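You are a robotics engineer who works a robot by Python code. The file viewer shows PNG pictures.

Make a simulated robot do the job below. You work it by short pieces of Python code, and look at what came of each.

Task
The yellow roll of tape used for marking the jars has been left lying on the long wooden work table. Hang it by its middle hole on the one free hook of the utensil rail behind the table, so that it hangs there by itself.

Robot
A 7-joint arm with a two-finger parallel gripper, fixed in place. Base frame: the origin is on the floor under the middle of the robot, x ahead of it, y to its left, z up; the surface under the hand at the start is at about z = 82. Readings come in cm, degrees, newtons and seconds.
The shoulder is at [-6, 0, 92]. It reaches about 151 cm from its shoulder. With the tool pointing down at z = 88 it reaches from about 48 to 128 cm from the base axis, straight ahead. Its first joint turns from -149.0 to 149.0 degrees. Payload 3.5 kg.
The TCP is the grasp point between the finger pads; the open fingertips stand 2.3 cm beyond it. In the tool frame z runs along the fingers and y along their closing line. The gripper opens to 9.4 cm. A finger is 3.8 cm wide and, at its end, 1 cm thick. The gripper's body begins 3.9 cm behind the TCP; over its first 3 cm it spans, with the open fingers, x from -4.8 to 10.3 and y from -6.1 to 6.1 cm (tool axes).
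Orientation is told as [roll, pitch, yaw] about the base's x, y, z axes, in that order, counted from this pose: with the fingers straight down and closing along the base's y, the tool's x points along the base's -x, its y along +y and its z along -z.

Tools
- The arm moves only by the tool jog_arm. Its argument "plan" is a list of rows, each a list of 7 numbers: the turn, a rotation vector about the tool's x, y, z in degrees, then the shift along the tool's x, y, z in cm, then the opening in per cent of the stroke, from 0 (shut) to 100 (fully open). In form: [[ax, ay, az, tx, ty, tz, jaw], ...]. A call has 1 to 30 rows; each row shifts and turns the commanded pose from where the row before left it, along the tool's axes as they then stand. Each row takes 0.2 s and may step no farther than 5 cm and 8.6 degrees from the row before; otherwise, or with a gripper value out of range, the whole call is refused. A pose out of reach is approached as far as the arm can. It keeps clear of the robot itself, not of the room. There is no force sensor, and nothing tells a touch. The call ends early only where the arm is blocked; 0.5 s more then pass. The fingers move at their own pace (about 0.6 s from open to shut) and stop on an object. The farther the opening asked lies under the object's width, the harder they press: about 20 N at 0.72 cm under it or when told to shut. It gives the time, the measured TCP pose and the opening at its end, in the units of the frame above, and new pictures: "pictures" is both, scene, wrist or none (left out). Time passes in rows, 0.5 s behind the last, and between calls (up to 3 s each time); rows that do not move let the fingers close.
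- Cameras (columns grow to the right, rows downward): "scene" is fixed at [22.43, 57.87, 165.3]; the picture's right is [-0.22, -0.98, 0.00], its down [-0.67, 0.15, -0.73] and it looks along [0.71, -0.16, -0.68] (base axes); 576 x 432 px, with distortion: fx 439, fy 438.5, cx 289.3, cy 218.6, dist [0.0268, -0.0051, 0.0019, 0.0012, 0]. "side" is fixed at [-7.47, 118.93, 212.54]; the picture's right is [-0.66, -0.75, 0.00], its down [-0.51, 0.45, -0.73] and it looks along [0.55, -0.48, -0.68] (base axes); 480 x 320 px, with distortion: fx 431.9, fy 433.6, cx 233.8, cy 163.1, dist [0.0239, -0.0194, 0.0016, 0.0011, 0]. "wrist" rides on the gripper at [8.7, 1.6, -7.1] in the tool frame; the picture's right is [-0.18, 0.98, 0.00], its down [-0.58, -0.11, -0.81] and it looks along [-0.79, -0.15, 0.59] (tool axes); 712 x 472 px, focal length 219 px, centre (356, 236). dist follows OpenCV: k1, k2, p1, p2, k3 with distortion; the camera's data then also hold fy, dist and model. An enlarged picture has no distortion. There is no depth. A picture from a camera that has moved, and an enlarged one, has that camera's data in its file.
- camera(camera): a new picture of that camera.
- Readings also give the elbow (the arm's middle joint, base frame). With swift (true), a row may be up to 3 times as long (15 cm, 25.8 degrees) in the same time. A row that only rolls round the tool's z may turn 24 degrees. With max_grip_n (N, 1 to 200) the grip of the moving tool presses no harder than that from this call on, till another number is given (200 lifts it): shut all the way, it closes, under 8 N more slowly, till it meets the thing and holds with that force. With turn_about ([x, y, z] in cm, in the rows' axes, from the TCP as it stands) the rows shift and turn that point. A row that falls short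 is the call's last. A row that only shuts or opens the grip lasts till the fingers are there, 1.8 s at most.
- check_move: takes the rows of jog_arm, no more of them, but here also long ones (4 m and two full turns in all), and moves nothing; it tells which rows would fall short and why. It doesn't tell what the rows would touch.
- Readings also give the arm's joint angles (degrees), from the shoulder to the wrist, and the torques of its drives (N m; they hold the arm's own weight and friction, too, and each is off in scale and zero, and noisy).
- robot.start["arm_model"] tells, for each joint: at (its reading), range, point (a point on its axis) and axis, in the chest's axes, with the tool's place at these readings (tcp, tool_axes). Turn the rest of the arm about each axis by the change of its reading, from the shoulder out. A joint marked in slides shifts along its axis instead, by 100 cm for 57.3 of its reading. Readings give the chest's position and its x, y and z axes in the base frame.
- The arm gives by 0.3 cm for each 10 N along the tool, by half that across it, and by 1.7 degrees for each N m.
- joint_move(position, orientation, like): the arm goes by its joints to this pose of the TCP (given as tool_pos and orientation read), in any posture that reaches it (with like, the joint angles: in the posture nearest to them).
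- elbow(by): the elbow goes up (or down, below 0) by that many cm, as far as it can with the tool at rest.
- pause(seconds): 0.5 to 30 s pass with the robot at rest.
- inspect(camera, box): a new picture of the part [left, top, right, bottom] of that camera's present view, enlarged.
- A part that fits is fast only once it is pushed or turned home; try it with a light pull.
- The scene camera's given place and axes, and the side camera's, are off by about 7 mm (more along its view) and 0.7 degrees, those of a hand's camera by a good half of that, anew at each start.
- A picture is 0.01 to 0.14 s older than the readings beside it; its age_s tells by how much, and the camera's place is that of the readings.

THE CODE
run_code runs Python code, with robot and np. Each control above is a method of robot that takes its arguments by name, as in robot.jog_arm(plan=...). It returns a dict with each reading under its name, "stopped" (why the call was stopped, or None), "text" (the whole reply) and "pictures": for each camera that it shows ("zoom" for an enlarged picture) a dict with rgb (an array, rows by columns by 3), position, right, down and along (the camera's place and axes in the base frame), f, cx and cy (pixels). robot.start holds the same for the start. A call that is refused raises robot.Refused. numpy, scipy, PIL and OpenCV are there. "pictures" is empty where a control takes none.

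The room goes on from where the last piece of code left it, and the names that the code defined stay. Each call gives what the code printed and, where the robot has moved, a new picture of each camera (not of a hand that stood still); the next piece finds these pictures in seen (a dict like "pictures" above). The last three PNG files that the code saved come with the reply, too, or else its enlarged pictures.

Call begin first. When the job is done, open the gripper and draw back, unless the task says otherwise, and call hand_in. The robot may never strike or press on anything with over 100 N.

Request:
begin()

```text
The code runs in /workdir/runs/start0.
time_s: 0.0
tool_pos: [96.63, 14.12, 107.09]
orientation: [0.0, 0.0, 0.0]
opening: 9.42
joint angles: [-7.8, 107.4, 13.4, 17.9, 0.0, -107.4, 7.8]
joint torques: [2.96, 37.36, 12.04, 8.1, 0.02, -0.01, -0.02]
elbow: [87.03, 12.65, 121.62]
chest position: [-5.99, -0.0, 91.9]
chest axes: [[1.0, 0.0, 0.0001], [0.0, 1.0, -0.0004], [-0.0001, 0.0004, 1.0]]
at 0 s; pictures: scene, wrist, side
```

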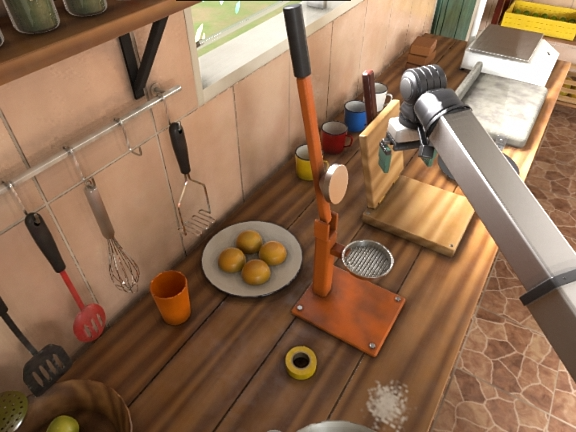

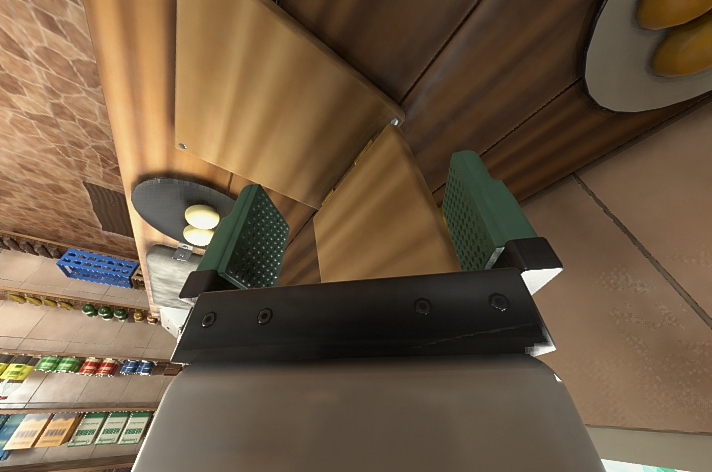

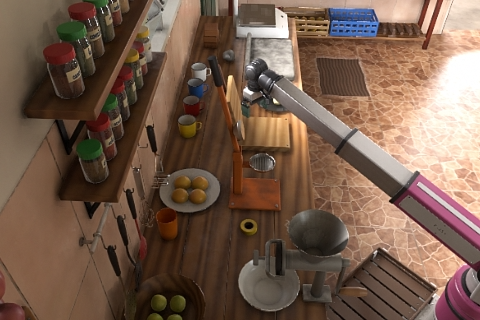

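```python
print(robot.start.keys())
print(robot.start['arm_model'])
for k,v in robot.start['pictures'].items():
    print(k,{a:b for a,b in v.items() if a!='rgb'})
r=robot.inspect(camera='scene',box=[260,330,340,390])
print({a:b for a,b in r['pictures']['zoom'].items() if a!='rgb'})
r=robot.inspect(camera='scene',box=[70,70,210,175])
r=robot.inspect(camera='side',box=[60,140,210,290])
```

```text
dict_keys(['stopped', 'text', 'time_s', 'tool_pos', 'orientation', 'opening', 'joint angles', 'joint torques', 'elbow', 'chest position', 'chest axes', 'pictures', 'arm_model'])
{'at': [-7.79, 107.38, 13.43, 17.85, 0.0, -107.38, 7.79], 'range': [[-147.0, 147.0], [38.0, 138.0], [0.0, 23.0], [0.0, 23.0], [-164.0, 164.0], [-115.0, 115.0], [-172.0, 172.0]], 'point': [[0.01, -0.03, -12.91], [0.01, -0.04, 0.09], [61.88, 8.41, 19.64], [93.23, 12.7, 29.54], [93.23, 12.7, 29.54], [102.69, 13.99, 32.53], [102.69, 13.99, 26.03]], 'axis': [[-0.0001, 0.0004, -1.0], [0.1355, -0.9908, -0.0004], [0.9456, 0.1292, 0.2987], [0.9456, 0.1292, 0.2987], [0.9456, 0.1292, 0.2987], [0.1355, -0.9908, -0.0004], [0.0, 0.0004, -1.0]], 'slides': [False, False, True, True, False, False, False], 'tcp': [102.69, 13.99, 15.33], 'tool_axes': [[-1.0, 0.0, 0.0], [0.0, 1.0, 0.0004], [0.0, 0.0004, -1.0]]}
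scene {'position': array([ 22.43,  57.87, 165.3 ]), 'right': array([-0.216 , -0.9764,  0.    ]), 'down': array([-0.6664,  0.1475, -0.7308]), 'along': array([ 0.7136, -0.1579, -0.6826]), 'f': 439.0, 'cx': 289.3, 'cy': 218.6, 'fy': 438.5, 'dist': array([ 0.0268, -0.0051,  0.0019,  0.0012,  0.    ]), 'model': 'radial', 'age_s': 0.089}
wrist {'position': array([ 88.02,  15.76, 114.32]), 'right': array([ 0.1849,  0.9827, -0.0013]), 'down': array([ 0.5816, -0.1083,  0.8062]), 'along': array([ 0.7922, -0.1499, -0.5916]), 'f': 218.6, 'cx': 356.0, 'cy': 236.0, 'age_s': 0.107}
side {'position': array([ -7.47, 118.93, 212.54]), 'right': array([-0.6644, -0.7473,  0.    ]), 'down': array([-0.5111,  0.4544, -0.7296]), 'along': array([ 0.5453, -0.4848, -0.6838]), 'f': 431.9, 'cx': 233.8, 'cy': 163.1, 'fy': 433.6, 'dist': array([ 0.0239, -0.0194,  0.0016,  0.0011,  0.    ]), 'model': 'radial', 'age_s': 0.093}
{'position': array([ 22.43,  57.87, 165.3 ]), 'right': array([-0.216 , -0.9764,  0.    ]), 'down': array([-0.6664,  0.1475, -0.7308]), 'along': array([ 0.7136, -0.1579, -0.6826]), 'f': 3171.9, 'cx': 211.2, 'cy': -800.2, 'age_s': 0.089}
at 0 s; pictures: 002_zoom.png, 003_zoom.png, 004_zoom.png
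```

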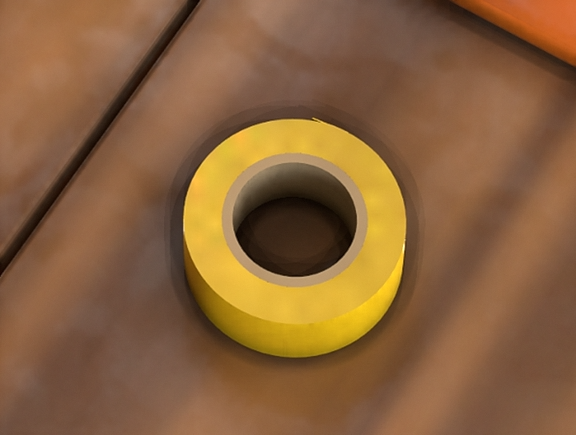

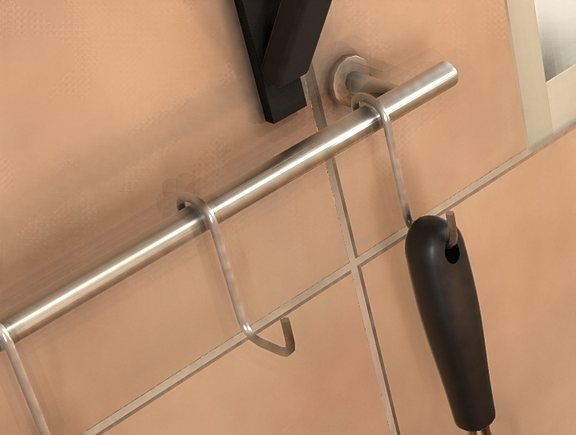

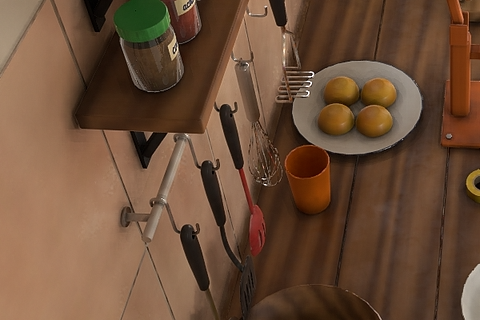

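```python
import cv2
from PIL import Image
from scipy.spatial.transform import Rotation as Rot
np.set_printoptions(precision=2,suppress=True)
def ray(c,u,v):
    if 'dist' in c and c.get('dist') is not None:
        K=np.array([[c['f'],0,c['cx']],[0,c.get('fy',c['f']),c['cy']],[0,0,1.]])
        x,y=cv2.undistortPoints(np.array([[[u,v]]],float),K,np.array(c['dist']))[0,0]
    else:
        x=(u-c['cx'])/c['f'];y=(v-c['cy'])/c.get('fy',c['f'])
    d=x*np.array(c['right'])+y*np.array(c['down'])+np.array(c['along'])
    return np.array(c['position'],float),d/np.linalg.norm(d)
def proj(c,P):
    P=np.atleast_2d(np.array(P,float))-c['position']
    X=np.c_[P@c['right'],P@c['down'],P@c['along']]
    K=np.array([[c['f'],0,c['cx']],[0,c.get('fy',c['f']),c['cy']],[0,0,1.]])
    d=np.array(c['dist']) if c.get('dist') is not None else np.zeros(5)
    return cv2.projectPoints(X,np.zeros(3),np.zeros(3),K,d)[0][:,0]
def tri(*rs):
    A=np.zeros((3,3));b=np.zeros(3)
    for o,d in rs:
        M=np.eye(3)-np.outer(d,d);A+=M;b+=M@o
    p=np.linalg.solve(A,b)
    return p,[round(float(np.linalg.norm(np.cross(p-o,d))),2) for o,d in rs]
def onz(r,z):
    o,d=r;return o+d*(z-o[2])/d[2]
def Z(cam,box):
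    return robot.inspect(camera=cam,box=box)['pictures']['zoom']
S0=robot.start['pictures']
zs_h=Z('scene',[100,105,172,165])
zd_h=Z('side',[115,125,187,173])
zd_t=Z('side',[215,205,281,249])
```

```text
at 0 s; pictures: 005_zoom.png, 006_zoom.png, 007_zoom.png
```

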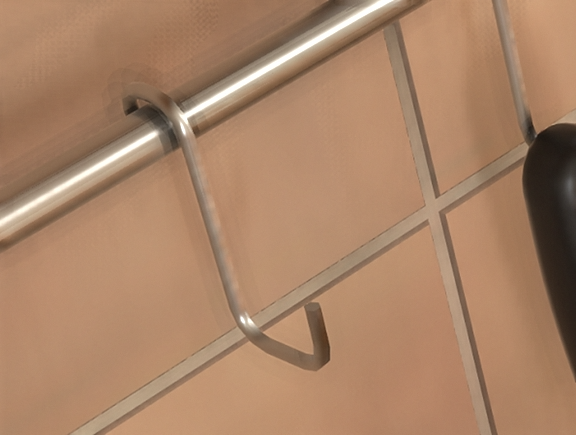

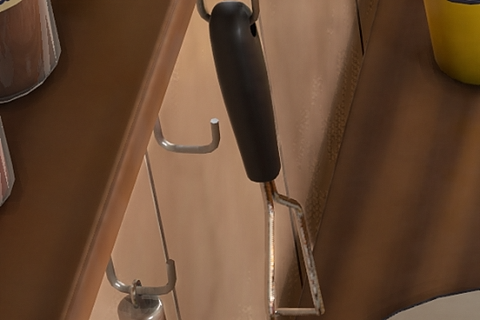

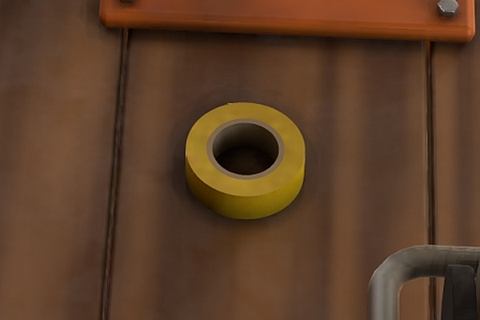

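```python
zs_t=r0={'position': np.array([ 22.43,  57.87, 165.3 ]), 'right': np.array([-0.216 , -0.9764,  0.    ]), 'down': np.array([-0.6664,  0.1475, -0.7308]), 'along': np.array([ 0.7136, -0.1579, -0.6826]), 'f': 3171.9, 'cx': 211.2, 'cy': -800.2}
pt,e=tri(ray(zs_t,295,220),ray(zd_t,245.5,149));print('tape top',pt,e)
for u,v in [(184,220),(406,220),(295,119),(295,323),(233,220),(357,220),(295,163),(295,277)]:
    p=onz(ray(zs_t,u,v),pt[2]);print(p,np.linalg.norm(p-pt))
print('tip',tri(ray(zs_h,313,306),ray(zd_h,214.5,121)))
print('outer bend',tri(ray(zs_h,320,362),ray(zd_h,213,148)))
print('inner bend',tri(ray(zs_h,252,333),ray(zd_h,165,146)))
s,d=S0['scene'],S0['side']
print('lever top',tri(ray(s,293,7),ray(d,212,58)))
print('cup',tri(ray(s,169,284),ray(d,166,215)))
print('base screws',tri(ray(s,372,345),ray(d,277,206)),tri(ray(s,300,308),ray(d,234,205)),tri(ray(s,398,298),ray(d,276,181)))
for n in ['scene','side','wrist']:
    Image.fromarray(S0[n]['rgb']).resize((S0[n]['rgb'].shape[1]*2,S0[n]['rgb'].shape[0]*2),Image.LANCZOS).save(f'big_{n}.png')
```

```text
tape top [66.59 45.62 82.79] [0.19, 0.19]
[67.49 48.69 82.79] 3.1991737352661294
[66.13 42.55 82.79] 3.1077664976178143
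[69.92 44.87 82.79] 3.410563298298674
[63.79 46.35 82.79] 2.8940919994546372
[67.19 47.33 82.79] 1.8154298407207305
[66.43 43.9  82.79] 1.7244641214347456
[68.54 45.2  82.79] 1.9957524729475755
[65.12 46.03 82.79] 1.5286099352304723
tip (array([ 90.27,  69.37, 122.33]), [0.24, 0.24])
outer bend (array([ 90.49,  69.6 , 120.6 ]), [0.25, 0.25])
inner bend (array([ 92.17,  71.27, 120.58]), [0.23, 0.23])
lever top (array([ 88.06,  43.01, 143.95]), [0.36, 0.36])
cup (array([84.54, 69.98, 92.18]), [0.12, 0.12])
base screws (array([66.89, 30.08, 82.17]), [0.41, 0.41]) (array([78.28, 42.99, 83.16]), [0.62, 0.62]) (array([77.46, 19.72, 81.46]), [0.49, 0.49])
at 0 s; pictures: big_scene.png, big_side.png, big_wrist.png
```

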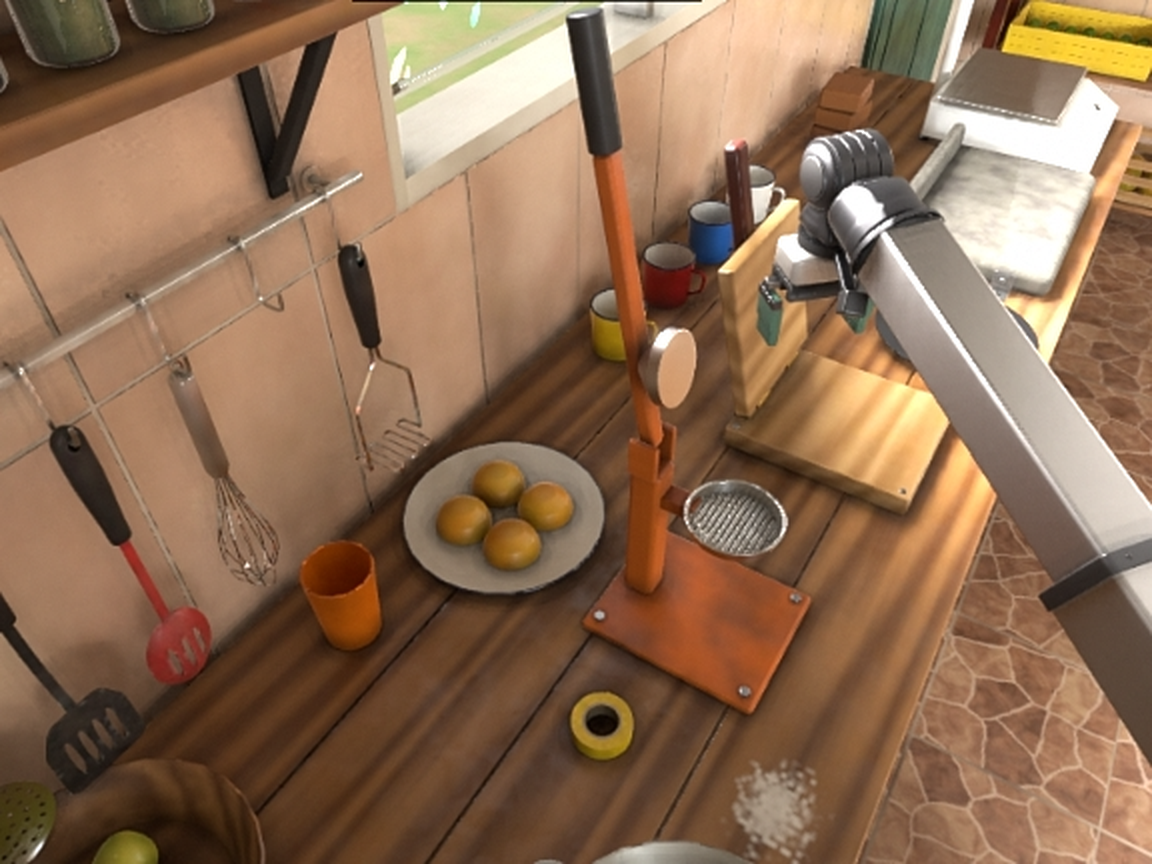

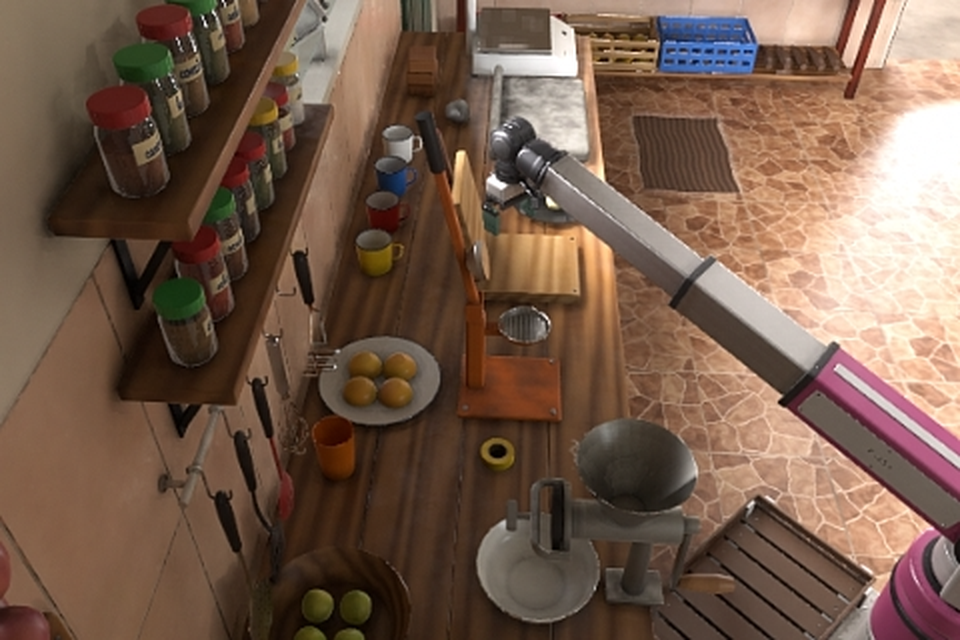

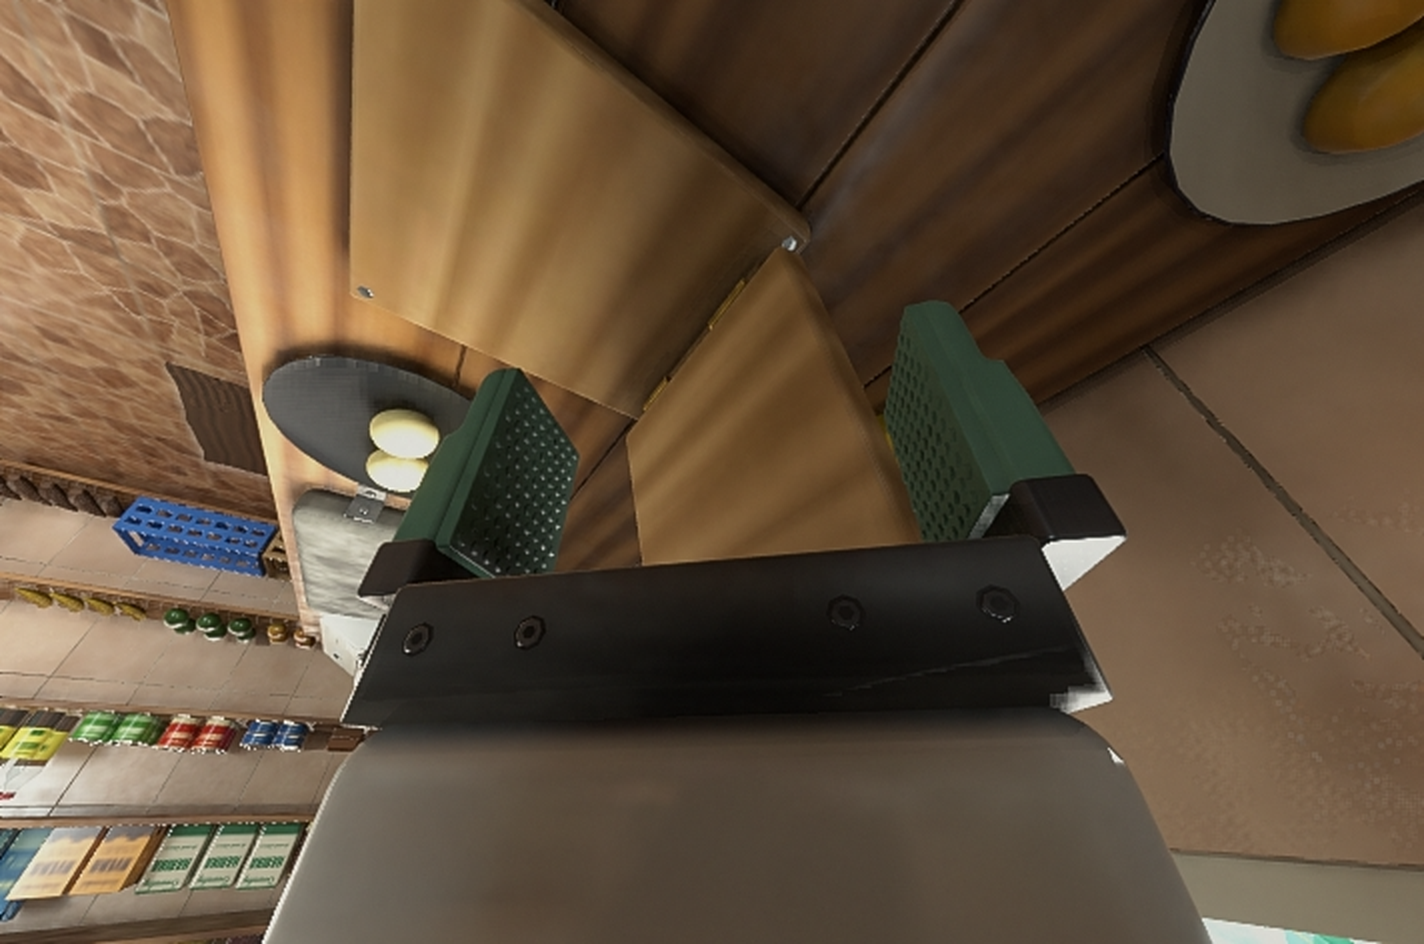

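```python
R0=np.diag([-1.,1,-1])
def Rm(o): return Rot.from_euler('xyz',o,degrees=True).as_matrix()@R0
def Om(R): return Rot.from_matrix(R@R0.T).as_euler('xyz',degrees=True)
st={'p':np.array(robot.start['tool_pos'],float),'R':Rm(robot.start['orientation']),'jaw':100,'last':robot.start}
def rows_to(p0,Ra,p1,Rb,jaw,step=3.0,ang=6.0):
    rv=Rot.from_matrix(Ra.T@Rb).as_rotvec()
    n=int(max(1,np.ceil(np.linalg.norm(p1-p0)/step),np.ceil(np.degrees(np.linalg.norm(rv))/ang)))
    rows=[];R=Ra.copy()
    for i in range(n):
        t=R.T@((p1-p0)/n)
        rows.append([*np.degrees(rv/n),*t,jaw])
        R=R@Rot.from_rotvec(rv/n).as_matrix()
    return [[float(x) for x in r] for r in rows]
def show(r):
    print('t',r['time_s'],'pos',r['tool_pos'],'ori',r['orientation'],'open',r['opening'],'stopped',r['stopped'])
    print('  q',r['joint angles'],'tau',r['joint torques'])
def go(p=None,o=None,jaw=None,step=3.0,ang=6.0,pics='none',check=False,**kw):
    p1=st['p'] if p is None else np.array(p,float)
    Rb=st['R'] if o is None else (np.array(o) if np.shape(o)==(3,3) else Rm(o))
    j=st['jaw'] if jaw is None else jaw
    rows=rows_to(st['p'],st['R'],p1,Rb,j,step,ang)
    if check:
        print(robot.check_move(plan=rows[:30])['text']);return
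    for i in range(0,len(rows),30):
        a=dict(plan=rows[i:i+30],**kw)
        if pics!='none':a['pictures']=pics
        r=robot.jog_arm(**a)
        if r['stopped']:break
    show(r);st['last']=r;st['jaw']=j
    if r['stopped']:
        print(r['text']);st['p']=np.array(r['tool_pos'],float);st['R']=Rm(r['orientation'])
        raise RuntimeError('stopped')
    st['p']=p1;st['R']=Rb
    return r
def polar(p):
    return round(float(np.hypot(p[0]+6,p[1])),1),round(float(np.degrees(np.arctan2(p[1],p[0]+6))),1),round(float(p[2]),1)
for n,a,b in [('strainer',(368,258),(262,162)),('disc',(336,184),(241,130)),('pivot',(325,222),(237,157)),('colbase',(322,290),(238,192)),('board top',(362,135),(229,97))]:
    p,e=tri(ray(s,*a),ray(d,*b));print(n,p,e,polar(p))
print('grinder base',onz(ray(d,317,293),82))
for z in (105,110,115,120):
    c=onz(ray(d,319,226),z);print(z,c,polar(c),np.linalg.norm(onz(ray(d,348,230),z)-onz(ray(d,289,226),z))/2)
a=np.radians(7.8)
go([-6+70*np.cos(a),70*np.sin(a),109],[0,0,7.8])
```

```text
strainer [76.7  29.65 98.91] [0.26, 0.26] (87.9, 19.7, 98.9)
disc [ 81.89  36.04 114.99] [0.26, 0.26] (95.0, 22.3, 115.0)
pivot [ 82.85  37.33 103.37] [1.3, 1.3] (96.4, 22.8, 103.4)
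colbase [82.84 36.62 82.35] [0.48, 0.48] (96.1, 22.4, 82.3)
board top [104.01  22.52 110.76] [0.5, 0.5] (112.3, 11.6, 110.8)
grinder base [30.99 47.59 82.  ]
105 [ 38.94  41.8  105.  ] (61.4, 42.9, 105.0) 9.14320422758451
110 [ 36.78  45.39 110.  ] (62.4, 46.7, 110.0) 8.718097094072121
115 [ 34.62  48.97 115.  ] (63.6, 50.3, 115.0) 8.292989960559726
120 [ 32.47  52.56 120.  ] (65.1, 53.8, 120.0) 7.8678828270473415
t 1.3 pos [88.07, 12.82, 107.67] ori [-0.1, -0.1, 2.1] open 9.42 stopped None
  q [-7.8, 109.1, 11.2, 15.5, -0.1, -109.0, 5.7] tau [2.61, 33.67, 12.59, 8.92, -0.03, -0.05, 0.07]
at 1 s; pictures: scene, wrist, side
```

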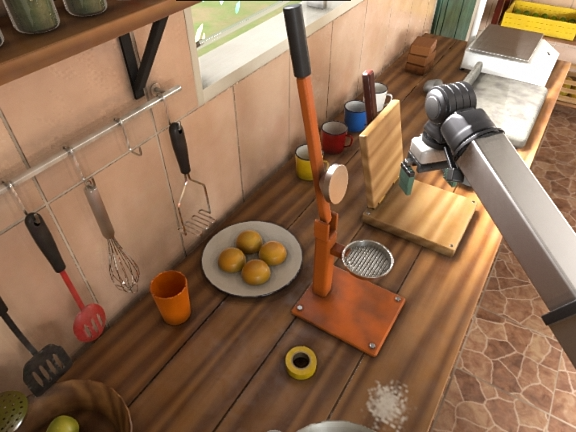

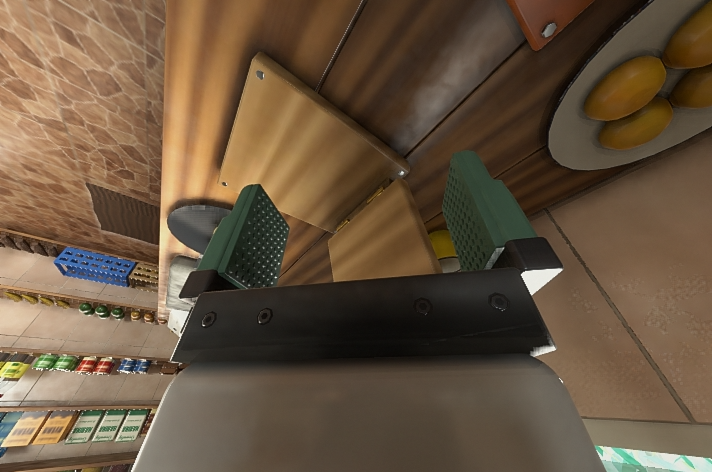

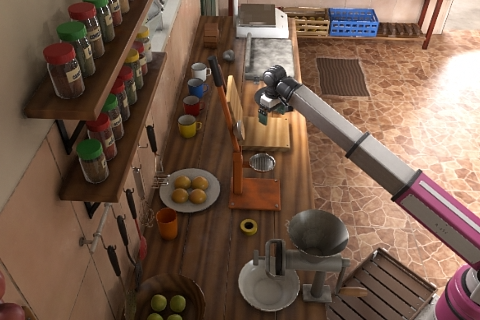

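```python
print(st['last']['text'])
r=st['last']
st['p']=np.array(r['tool_pos'],float);st['R']=Rm(r['orientation'])
go([-6+70*np.cos(a),70*np.sin(a),109],[0,0,7.8],check=True)
go([-6+70*np.cos(a),70*np.sin(a),103],[0,-10,7.8],check=True)
```

```text
time_s: 1.3
tool_pos: [88.07, 12.82, 107.67]
orientation: [-0.1, -0.1, 2.1]
opening: 9.42
joint angles: [-7.8, 109.1, 11.2, 15.5, -0.1, -109.0, 5.7]
joint torques: [2.61, 33.67, 12.59, 8.92, -0.03, -0.05, 0.07]
elbow: [78.71, 11.62, 121.47]
out of reach, approached as far as the arm can: row 4 (row 4: the arm would meet the robot's body; short by 2.7 cm and 1.0 degrees)
joints allow a turn about the tool's z of: [160.0, 0.0]
chest position: [-5.99, -0.0, 91.9]
chest axes: [[1.0, 0.0, 0.0001], [0.0, 1.0, -0.0004], [-0.0001, 0.0004, 1.0]]
would fall short: row 1, 2, 3, 4, 5, 6, 7, 8, 9 (row 1: the arm would meet the robot's body; short by 2.7 cm and 1.0 degrees; no clear posture reaches the last pose from here; it does with the tool turned by [2.0, -15.0, 0.0] degrees about the base axes)
every row is in reach
at 1 s; pictures: scene, wrist, side
```

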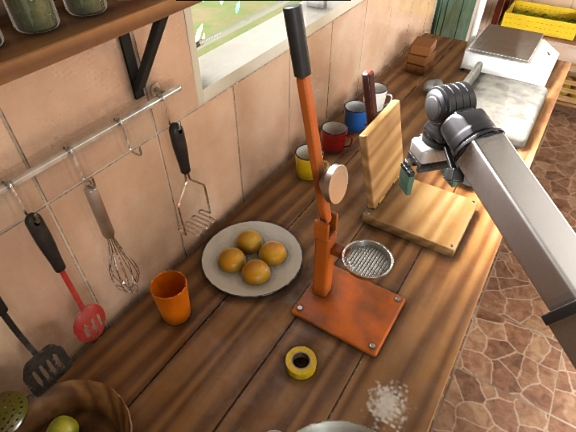

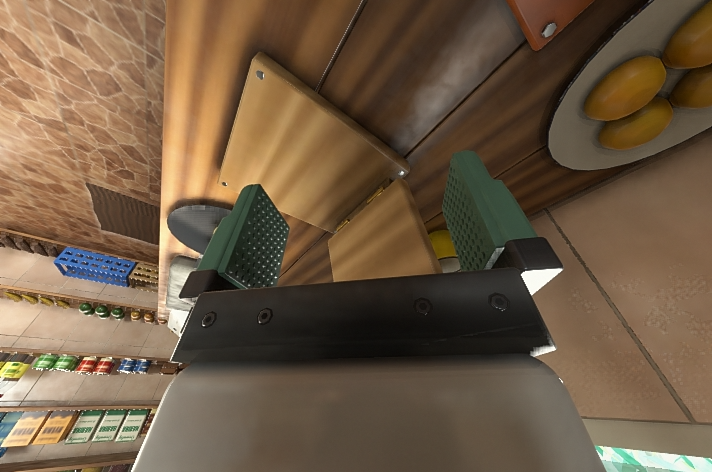

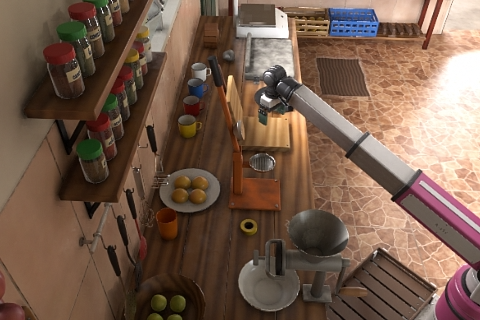

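```python
def go(p=None,o=None,jaw=None,step=3.0,ang=6.0,pics='none',check=False,**kw):
    p1=st['p'] if p is None else np.array(p,float)
    Rb=st['R'] if o is None else (np.array(o) if np.shape(o)==(3,3) else Rm(o))
    j=st['jaw'] if jaw is None else jaw
    rows=rows_to(st['p'],st['R'],p1,Rb,j,step,ang)
    c=robot.check_move(plan=rows[:30])['text']
    if check: print(c);return
    if 'every row is in reach' not in c: raise RuntimeError(c)
    for i in range(0,len(rows),30):
        a=dict(plan=rows[i:i+30],**kw)
        if pics!='none':a['pictures']=pics
        r=robot.jog_arm(**a)
        bad=r['stopped'] or 'out of reach' in r['text']
        if bad:break
    show(r);st['last']=r;st['jaw']=j
    if bad:
        print(r['text']);st['p']=np.array(r['tool_pos'],float);st['R']=Rm(r['orientation'])
        raise RuntimeError('stopped')
    st['p']=p1;st['R']=Rb
    return r
def P(rng,az,z):
    a=np.radians(az);return np.array([-6+rng*np.cos(a),rng*np.sin(a),z])
def sync():
    r=st['last'];st['p']=np.array(r['tool_pos'],float);st['R']=Rm(r['orientation'])
go(P(70,7.8,101),[0,-10,7.8])
go(P(70,18,101),[0,-10,18])
```

```text
t 4.3 pos [63.45, 9.46, 101.01] ori [0.1, -10.2, 7.8] open 9.42 stopped None
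  q [-7.6, 111.3, 3.1, 7.1, 0.1, -101.1, -0.1] tau [2.82, 24.1, 14.76, 10.28, 0.02, 0.09, -0.07]
t 5.8 pos [60.77, 21.83, 100.9] ori [-0.2, -9.9, 18.0] open 9.42 stopped None
  q [-18.1, 111.1, 3.2, 7.1, -0.1, -101.1, 0.1] tau [2.82, 24.26, 14.35, 9.65, 0.03, 0.29, -0.06]
at 6 s; pictures: scene, wrist, side
```

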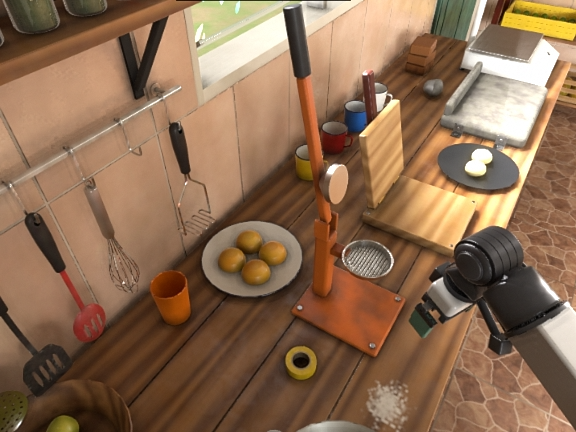

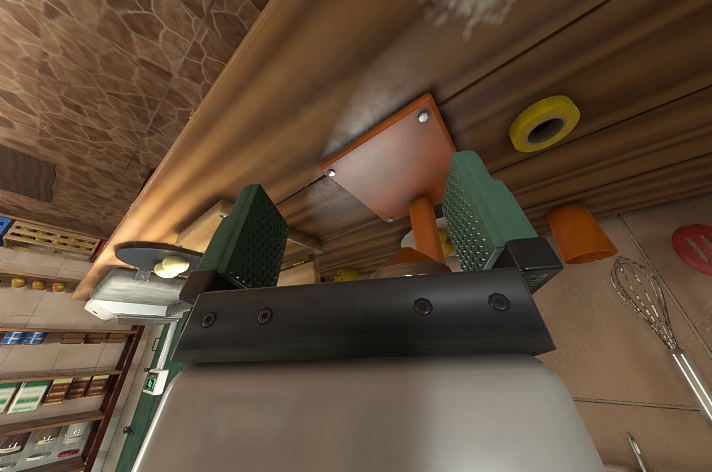

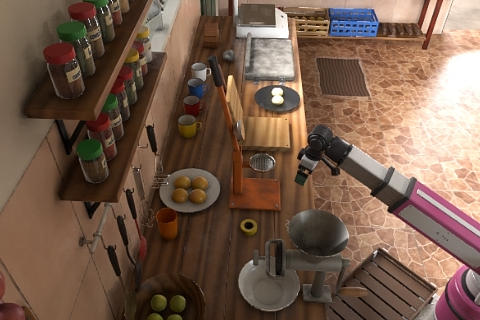

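```python
W=[seen['wrist']]
go(P(72,30,98),[0,-6,30],step=2.5)
```

```text
t 7.7 pos [56.46, 36.11, 98.12] ori [0.3, -6.0, 29.8] open 9.42 stopped None
  q [-29.9, 108.3, 3.9, 7.6, 0.3, -102.3, 0.2] tau [2.99, 25.56, 11.96, 8.24, 0.03, 0.24, -0.04]
at 8 s; pictures: scene, wrist, side
```

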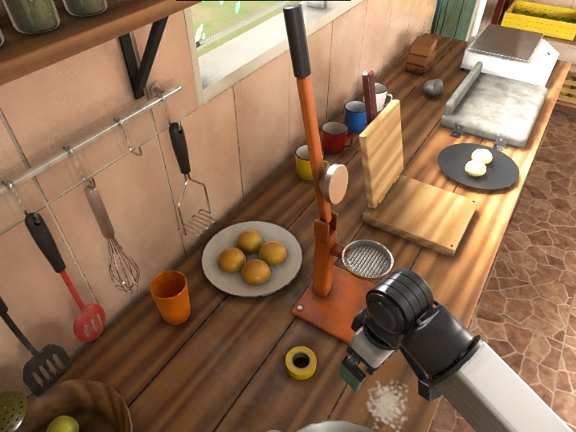

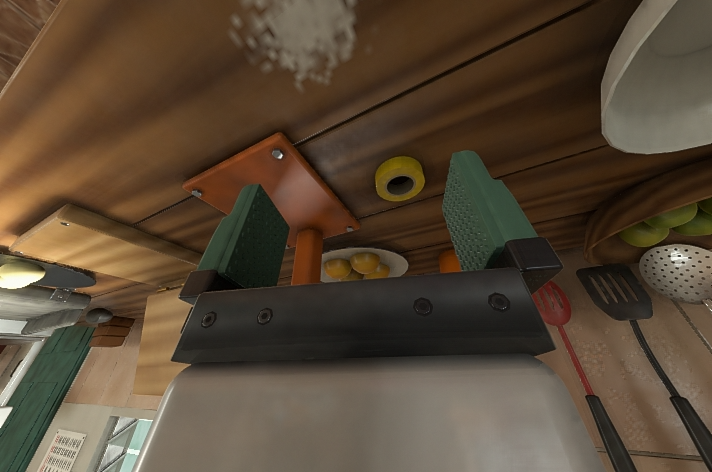

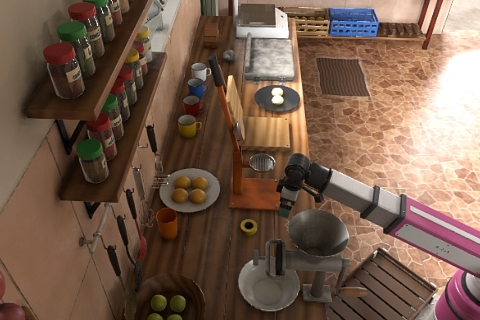

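```python
W.append(seen['wrist'])
zw1=Z('wrist',[340,138,460,218])
go([66.6,45.6,91],[0,0,32],step=2.5)
zw2=Z('wrist',[260,80,440,200])
```

```text
t 9.6 pos [66.77, 45.86, 91.03] ori [0.2, 0.1, 31.7] open 9.42 stopped None
  q [-32.1, 100.8, 7.8, 11.4, 0.3, -100.8, 0.4] tau [2.76, 30.99, 6.89, 4.3, 0.01, 0.12, 0.0]
at 10 s; pictures: scene, wrist, side, 021_zoom.png, 024_zoom.png
```

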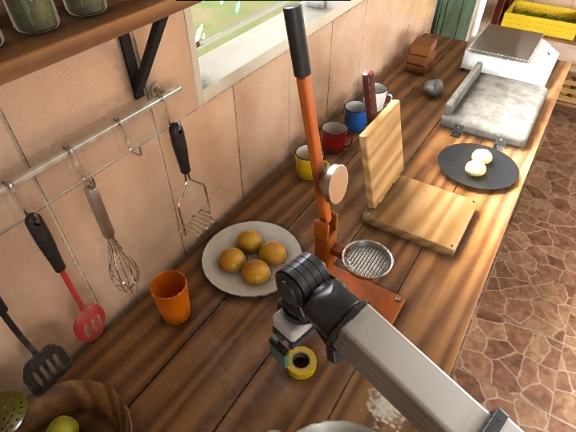

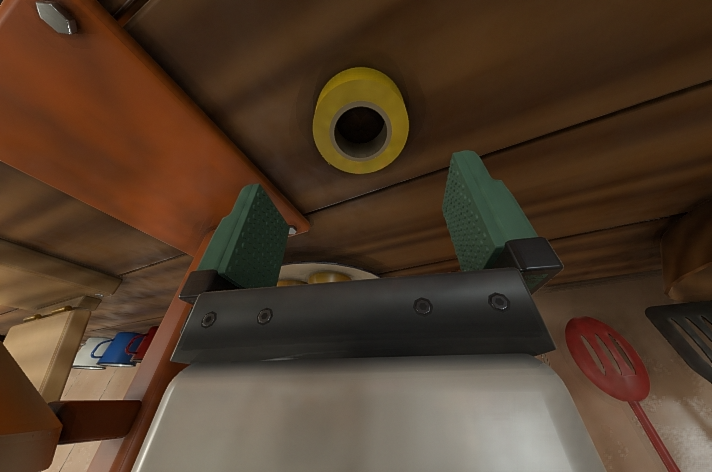

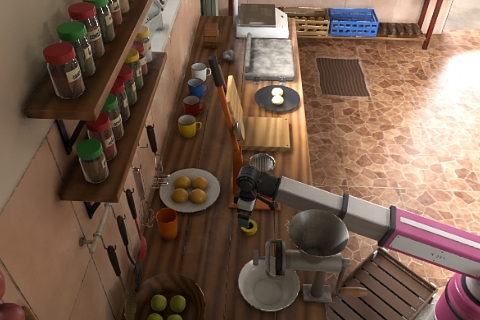

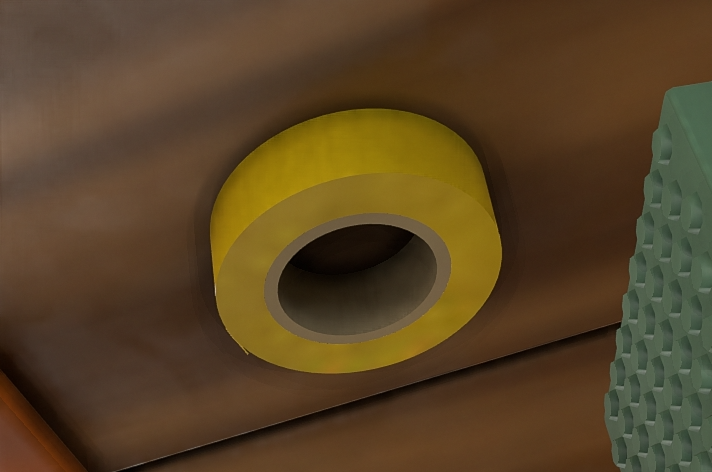

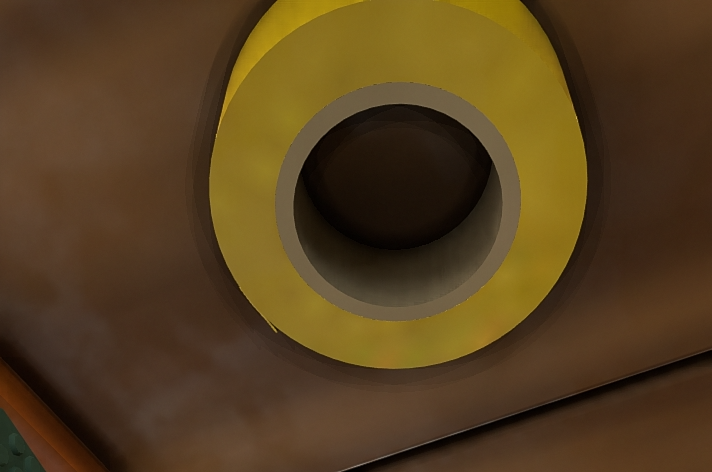

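```python
from scipy.optimize import least_squares
def circfit(pts):
    A=np.c_[2*pts[:,0],2*pts[:,1],np.ones(len(pts))];b=(pts[:,:2]**2).sum(1)
    x=np.linalg.lstsq(A,b,rcond=None)[0];r=np.sqrt(x[2]+x[0]**2+x[1]**2)
    return x[:2],r,np.std(np.linalg.norm(pts[:,:2]-x[:2],axis=1))
def core_contour(c):
    hsv=cv2.cvtColor(np.ascontiguousarray(c['rgb']),cv2.COLOR_RGB2HSV)
    m=((hsv[...,0]>19)&(hsv[...,0]<35)&(hsv[...,1]>150)&(hsv[...,2]>70)).astype(np.uint8)
    m=cv2.morphologyEx(m,cv2.MORPH_CLOSE,np.ones((3,3)))
    cs,h=cv2.findContours(m,cv2.RETR_CCOMP,cv2.CHAIN_APPROX_NONE)
    inn=[c_ for c_,hh in zip(cs,h[0]) if hh[3]>=0];out=[c_ for c_,hh in zip(cs,h[0]) if hh[3]<0]
    return max(inn,key=cv2.contourArea)[:,0].astype(float),max(out,key=cv2.contourArea)[:,0].astype(float)
i1,o1=core_contour(zw1);i2,o2=core_contour(zw2)
for z in (82,82.5,83,83.5,84):
    print(z,circfit(np.array([onz(ray(zw1,*p),z) for p in i1[::5]])),circfit(np.array([onz(ray(zw2,*p),z) for p in i2[::5]])))
for z in (82.5,83,83.5):
    c,r_,_=circfit(np.array([onz(ray(zw1,*p),z) for p in i1[::5]]))
    R_=np.mean([np.linalg.norm(onz(ray(zw1,*p),z)[:2]-c) for p in [(330,373),(501,255),(216,295),(385,173)]])
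    print(z,'R',R_,'hole',np.mean([np.linalg.norm(onz(ray(zw1,*p),z)[:2]-c) for p in [(278,290),(437,268),(370,224),(345,335)]]),[(h,round(np.linalg.norm(onz(ray(zw1,372,108),z-h)[:2]-c),2)) for h in (2,2.2,2.4,2.6,2.8)])
```

```text
82 (array([67.74, 47.3 ]), np.float64(2.288954886048658), np.float64(0.010522514081434937)) (array([66.85, 46.28]), np.float64(2.4158772756103213), np.float64(0.007515377051571726))
82.5 (array([67.29, 46.98]), np.float64(2.237656031588358), np.float64(0.010286689023581624)) (array([66.6 , 46.17]), np.float64(2.341952022380312), np.float64(0.007285408353542705))
83 (array([66.84, 46.65]), np.float64(2.1863571771281896), np.float64(0.010050863965727887)) (array([66.34, 46.06]), np.float64(2.268026769148404), np.float64(0.007055439655514844))
83.5 (array([66.39, 46.33]), np.float64(2.1350583226682684), np.float64(0.00981503890787406)) (array([66.09, 45.95]), np.float64(2.19410151591596), np.float64(0.0068254709574861495))
84 (array([65.94, 46.01]), np.float64(2.083759468204358), np.float64(0.009579213850019957)) (array([65.84, 45.84]), np.float64(2.120176262684854), np.float64(0.006595502259458026))
82.5 R 3.3898241477483 hole 1.8955311801830803 [(2, np.float64(3.46)), (2.2, np.float64(3.3)), (2.4, np.float64(3.14)), (2.6, np.float64(2.97)), (2.8, np.float64(2.81))]
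83 R 3.3121115354661277 hole 1.8520756281385258 [(2, np.float64(3.35)), (2.2, np.float64(3.18)), (2.4, np.float64(3.02)), (2.6, np.float64(2.86)), (2.8, np.float64(2.7))]
83.5 R 3.2343989231839547 hole 1.8086200760939755 [(2, np.float64(3.23)), (2.2, np.float64(3.07)), (2.4, np.float64(2.9)), (2.6, np.float64(2.74)), (2.8, np.float64(2.58))]
at 10 s; pictures: none, as the robot has not moved
```

```python
import datetime;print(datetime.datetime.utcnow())
off=np.array(st['last']['tool_pos'])-st['p'];print(off)
sync()
go([65.8,45.8,87.5],[0,0,32],step=1.5)
zw3=Z('wrist',[250,80,460,220])
i3,o3=core_contour(zw3)
for z in (83,83.5,84,84.5):
    print(z,[circfit(np.array([onz(ray(c,*p),z) for p in i[::5]]))[:2] for c,i in ((zw1,i1),(zw2,i2),(zw3,i3))])
zf=Z('wrist',[200,130,540,300])
def tool2base(r,q): return np.array(r['tool_pos'])+np.atleast_2d(q)@Rm(r['orientation']).T
print(proj(zf,tool2base(st['last'],[[1.9,4.71,2.3],[-1.9,4.71,2.3],[1.9,-4.71,2.3],[-1.9,-4.71,2.3]])))
```

```text
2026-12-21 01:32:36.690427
[0.17 0.26 0.03]
t 10.8 pos [65.69, 45.78, 87.59] ori [0.2, -0.1, 32.2] open 9.42 stopped None
  q [-32.4, 98.6, 7.4, 11.0, 0.2, -98.5, 0.2] tau [3.13, 30.27, 5.51, 3.22, -0.08, 0.1, -0.02]
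Traceback (most recent call last):
  File "code10", line 7, in <module>
    i3,o3=core_contour(zw3)
          ~~~~~~~~~~~~^^^^^
  File "code9", line 12, in core_contour
    inn=[c_ for c_,hh in zip(cs,h[0]) if hh[3]>=0];out=[c_ for c_,hh in zip(cs,h[0]) if hh[3]<0]
                                ~^^^
TypeError: 'NoneType' object is not subscriptable
at 11 s; pictures: scene, wrist, side, 028_zoom.png
```

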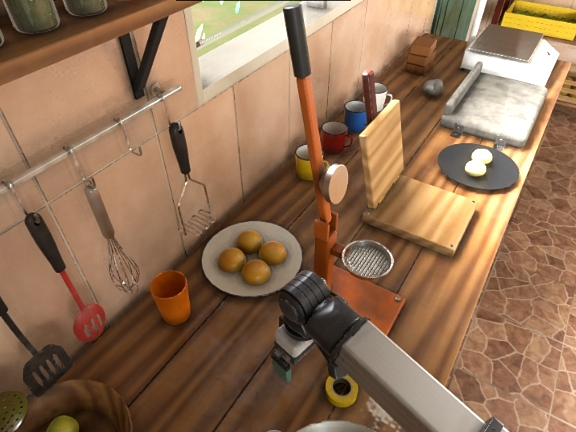

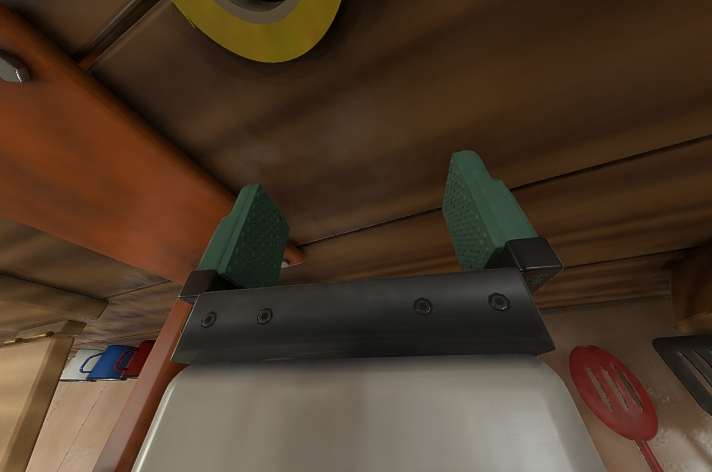

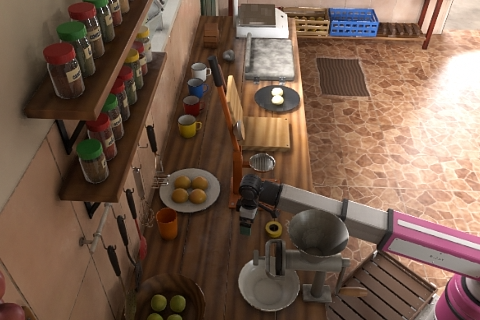

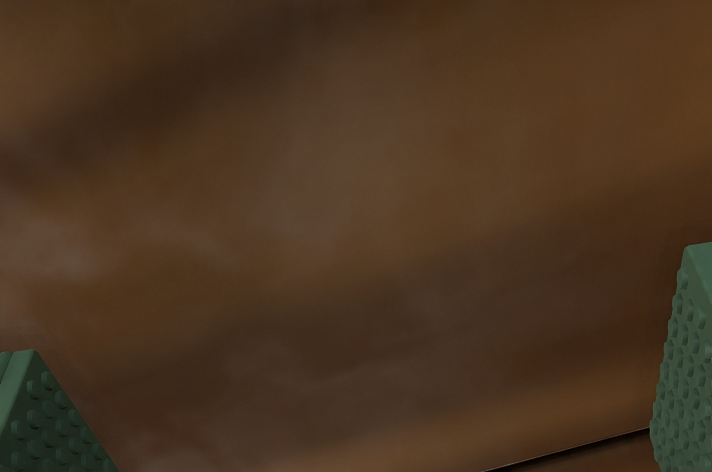

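```python
A=seen
p,e=tri(ray(A['scene'],342,389),ray(A['side'],274,227));print(p,e,'was',pt)
go([65.8,45.8,91],step=2)
za=Z('scene',[300,355,390,425])
robot.pause(seconds=2)
zb=Z('scene',[300,355,390,425])
```

```text
[59.03 39.46 83.53] [0.09, 0.09] was [66.59 45.62 82.79]
t 11.7 pos [65.81, 45.74, 91.06] ori [0.2, 0.0, 32.2] open 9.42 stopped None
  q [-32.4, 100.9, 7.6, 11.1, 0.2, -100.9, 0.2] tau [2.67, 30.13, 7.02, 3.98, -0.11, 0.11, 0.0]
at 14 s; pictures: scene, wrist, side, 032_zoom.png, 034_zoom.png
```

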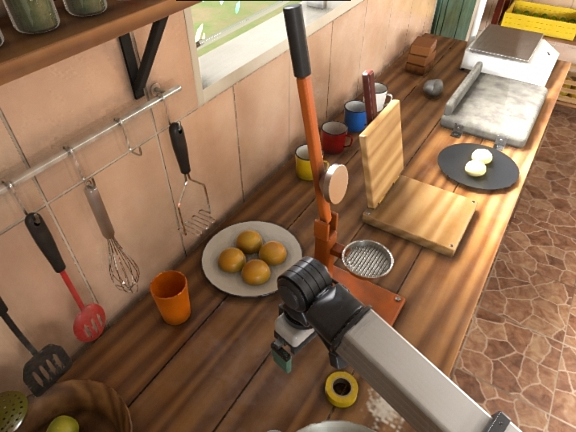

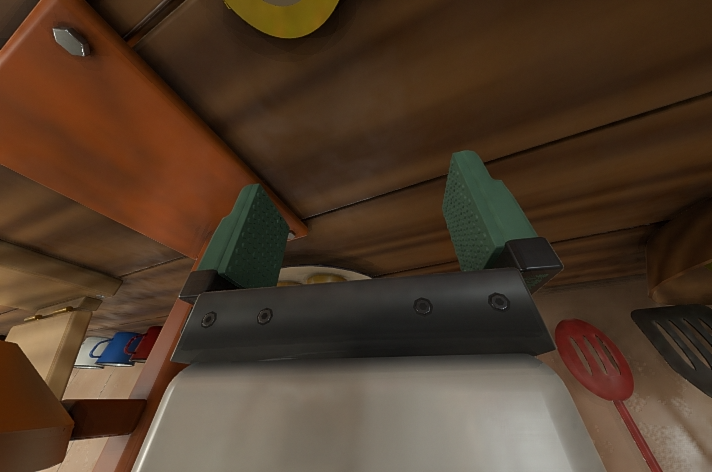

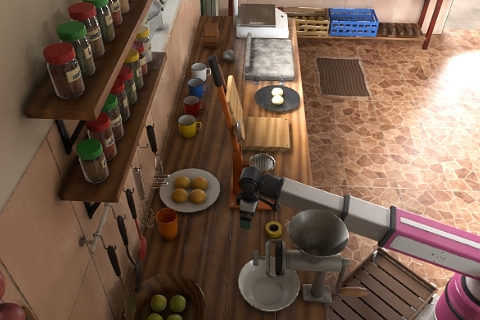

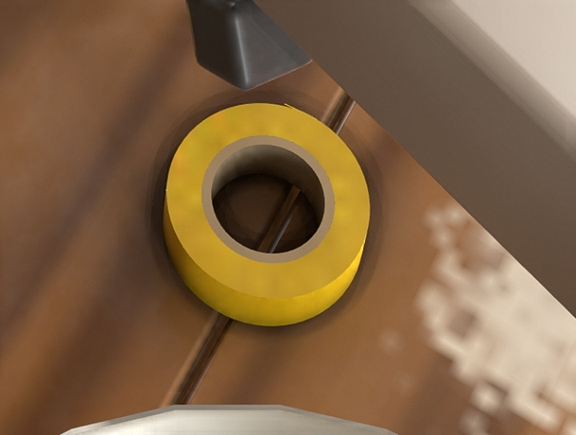

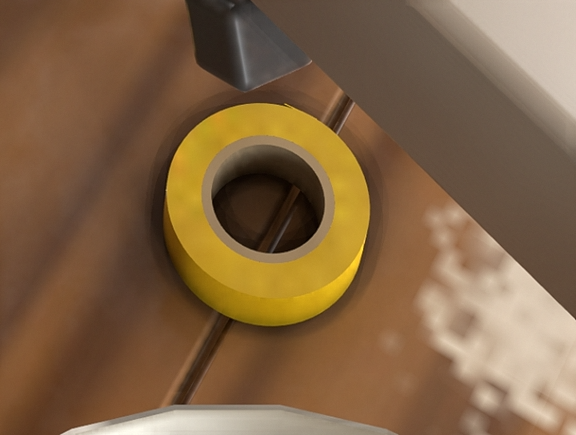

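```python
print(onz(ray(zb,268,199),82.79)-pt+np.array([65.8,45.8,84.1]))
go([58.5,39.3,91],[0,0,32],step=2)
zw3=Z('wrist',[270,50,450,190])
i3,o3=core_contour(zw3)
for z in (83,83.5,84,84.5):
    print(z,circfit(np.array([onz(ray(zw3,*p),z) for p in i3[::5]])))
zf=Z('wrist',[200,120,540,320])
def tool2base(r,q): return np.array(r['tool_pos'])+np.atleast_2d(q)@Rm(r['orientation']).T
print(proj(zf,tool2base(st['last'],[[1.9,4.71,2.3],[-1.9,4.71,2.3],[1.9,-4.71,2.3],[-1.9,-4.71,2.3]])))
```

```text
[58.89 39.37 84.1 ]
t 15.1 pos [58.46, 38.99, 91.08] ori [0.2, -0.1, 32.2] open 9.42 stopped None
  q [-31.1, 102.3, 4.9, 8.3, 0.2, -102.2, -1.0] tau [2.42, 26.75, 8.43, 5.92, -0.14, -0.05, 0.08]
Traceback (most recent call last):
  File "code12", line 5, in <module>
    i3,o3=core_contour(zw3)
          ~~~~~~~~~~~~^^^^^
  File "code9", line 13, in core_contour
    return max(inn,key=cv2.contourArea)[:,0].astype(float),max(out,key=cv2.contourArea)[:,0].astype(float)
           ~~~^^^^^^^^^^^^^^^^^^^^^^^^^
ValueError: max() iterable argument is empty
at 15 s; pictures: scene, wrist, side, 038_zoom.png
```

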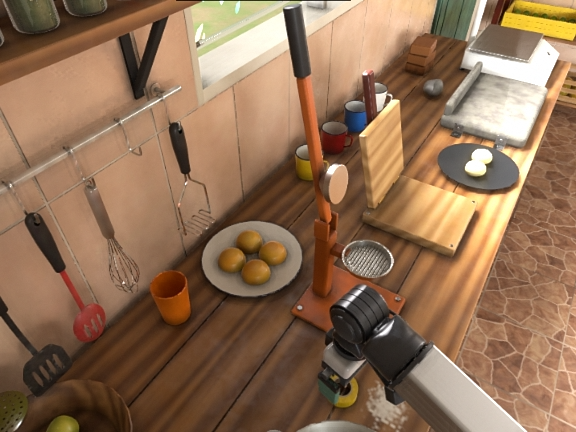

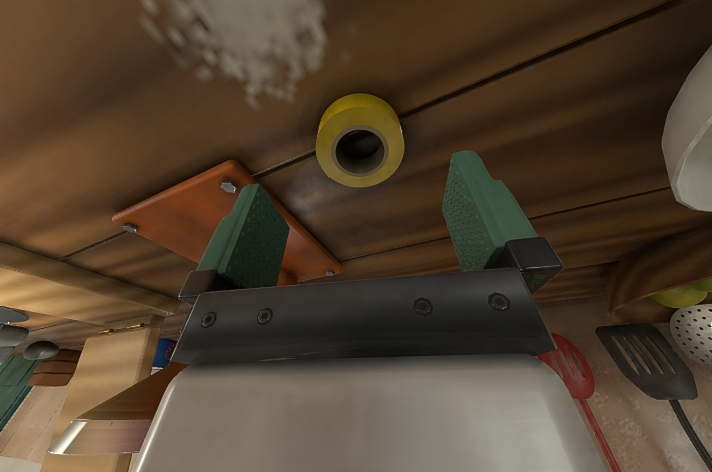

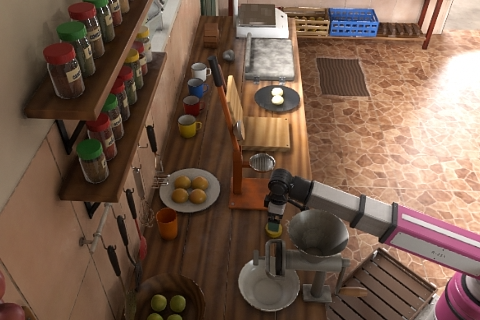

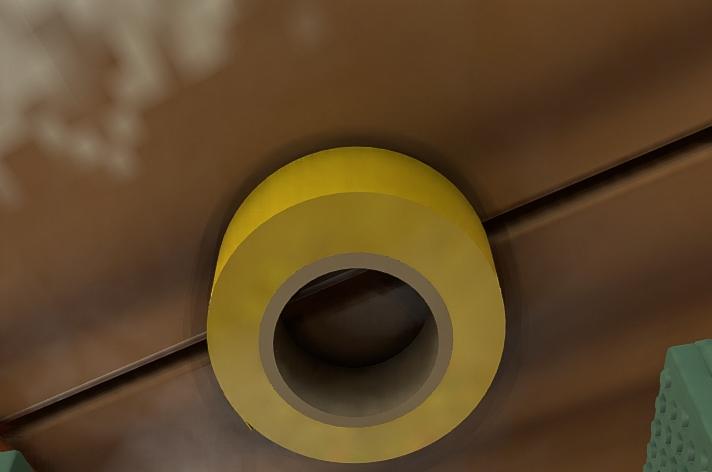

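```python
core=[(356,252),(259,340),(356,427),(453,340),(287,278),(425,278),(287,402),(425,402)]
for z in (83,83.5,84,84.5):
    print(z,circfit(np.array([onz(ray(zw3,*p),z) for p in core[:4]])),circfit(np.array([onz(ray(zw3,*p),z) for p in [(356,192),(207,330),(356,463),(505,330)]]))[:2])
zf=Z('wrist',[200,120,540,320])
def tool2base(r,q): return np.array(r['tool_pos'])+np.atleast_2d(q)@Rm(r['orientation']).T
print(proj(zf,tool2base(st['last'],[[1.9,4.71,2.3],[-1.9,4.71,2.3],[1.9,-4.71,2.3],[-1.9,-4.71,2.3]])))
# press-base screw seen in several wrist views
scr=[(W[0],423,117),(W[1],278,154),(seen['wrist'],229,187)]
print(tri(*[ray(c,u,v) for c,u,v in scr]))
scr=[(W[0],331,173),(W[1],198,193),(seen['wrist'],130,228)]
print(tri(*[ray(c,u,v) for c,u,v in scr]))
```

```text
83 (array([59.57, 39.95]), np.float64(2.2623303611251013), np.float64(0.0024409948611409395)) (array([59.58, 39.96]), np.float64(3.454106747346911))
83.5 (array([59.27, 39.82]), np.float64(2.189115786330567), np.float64(0.0023619982636928255)) (array([59.28, 39.83]), np.float64(3.342323357465046))
84 (array([58.97, 39.69]), np.float64(2.1159012115370213), np.float64(0.002283001666242782)) (array([58.98, 39.7 ]), np.float64(3.230539967583038))
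84.5 (array([58.67, 39.56]), np.float64(2.042686636743791), np.float64(0.0022040050687958325)) (array([58.68, 39.57]), np.float64(3.118756577701819))
[[505.94  83.34]
 [489.76 199.44]
 [129.68 144.2 ]
 [190.85 237.06]]
(array([65.49, 30.61, 84.32]), [0.06, 0.1, 0.15])
(array([75.25, 20.81, 84.31]), [0.06, 0.16, 0.16])
at 15 s; pictures: 040_zoom.png
```

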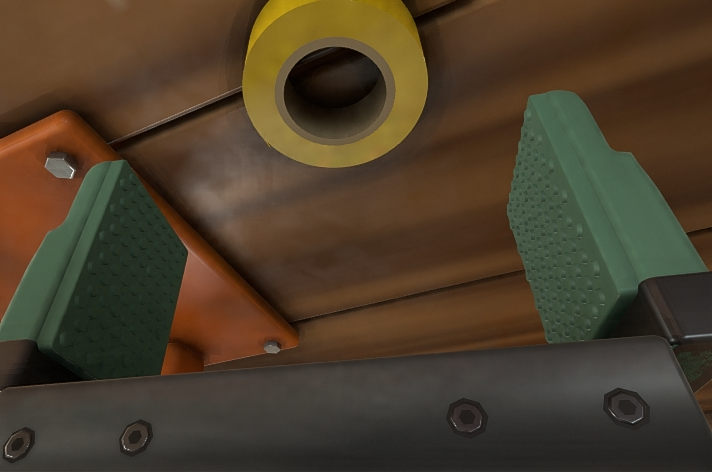

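```python
sync()
go([58.8,39.6,87.5],[0,0,32],step=1.5)
zw4=Z('wrist',[250,100,460,240])
```

```text
t 16.1 pos [58.89, 39.69, 87.54] ori [-0.2, 0.2, 32.3] open 9.42 stopped None
  q [-31.4, 99.5, 5.0, 8.4, -0.2, -99.8, -0.8] tau [3.32, 27.17, 6.12, 4.22, -0.03, 0.14, -0.02]
at 16 s; pictures: scene, wrist, side, 043_zoom.png
```

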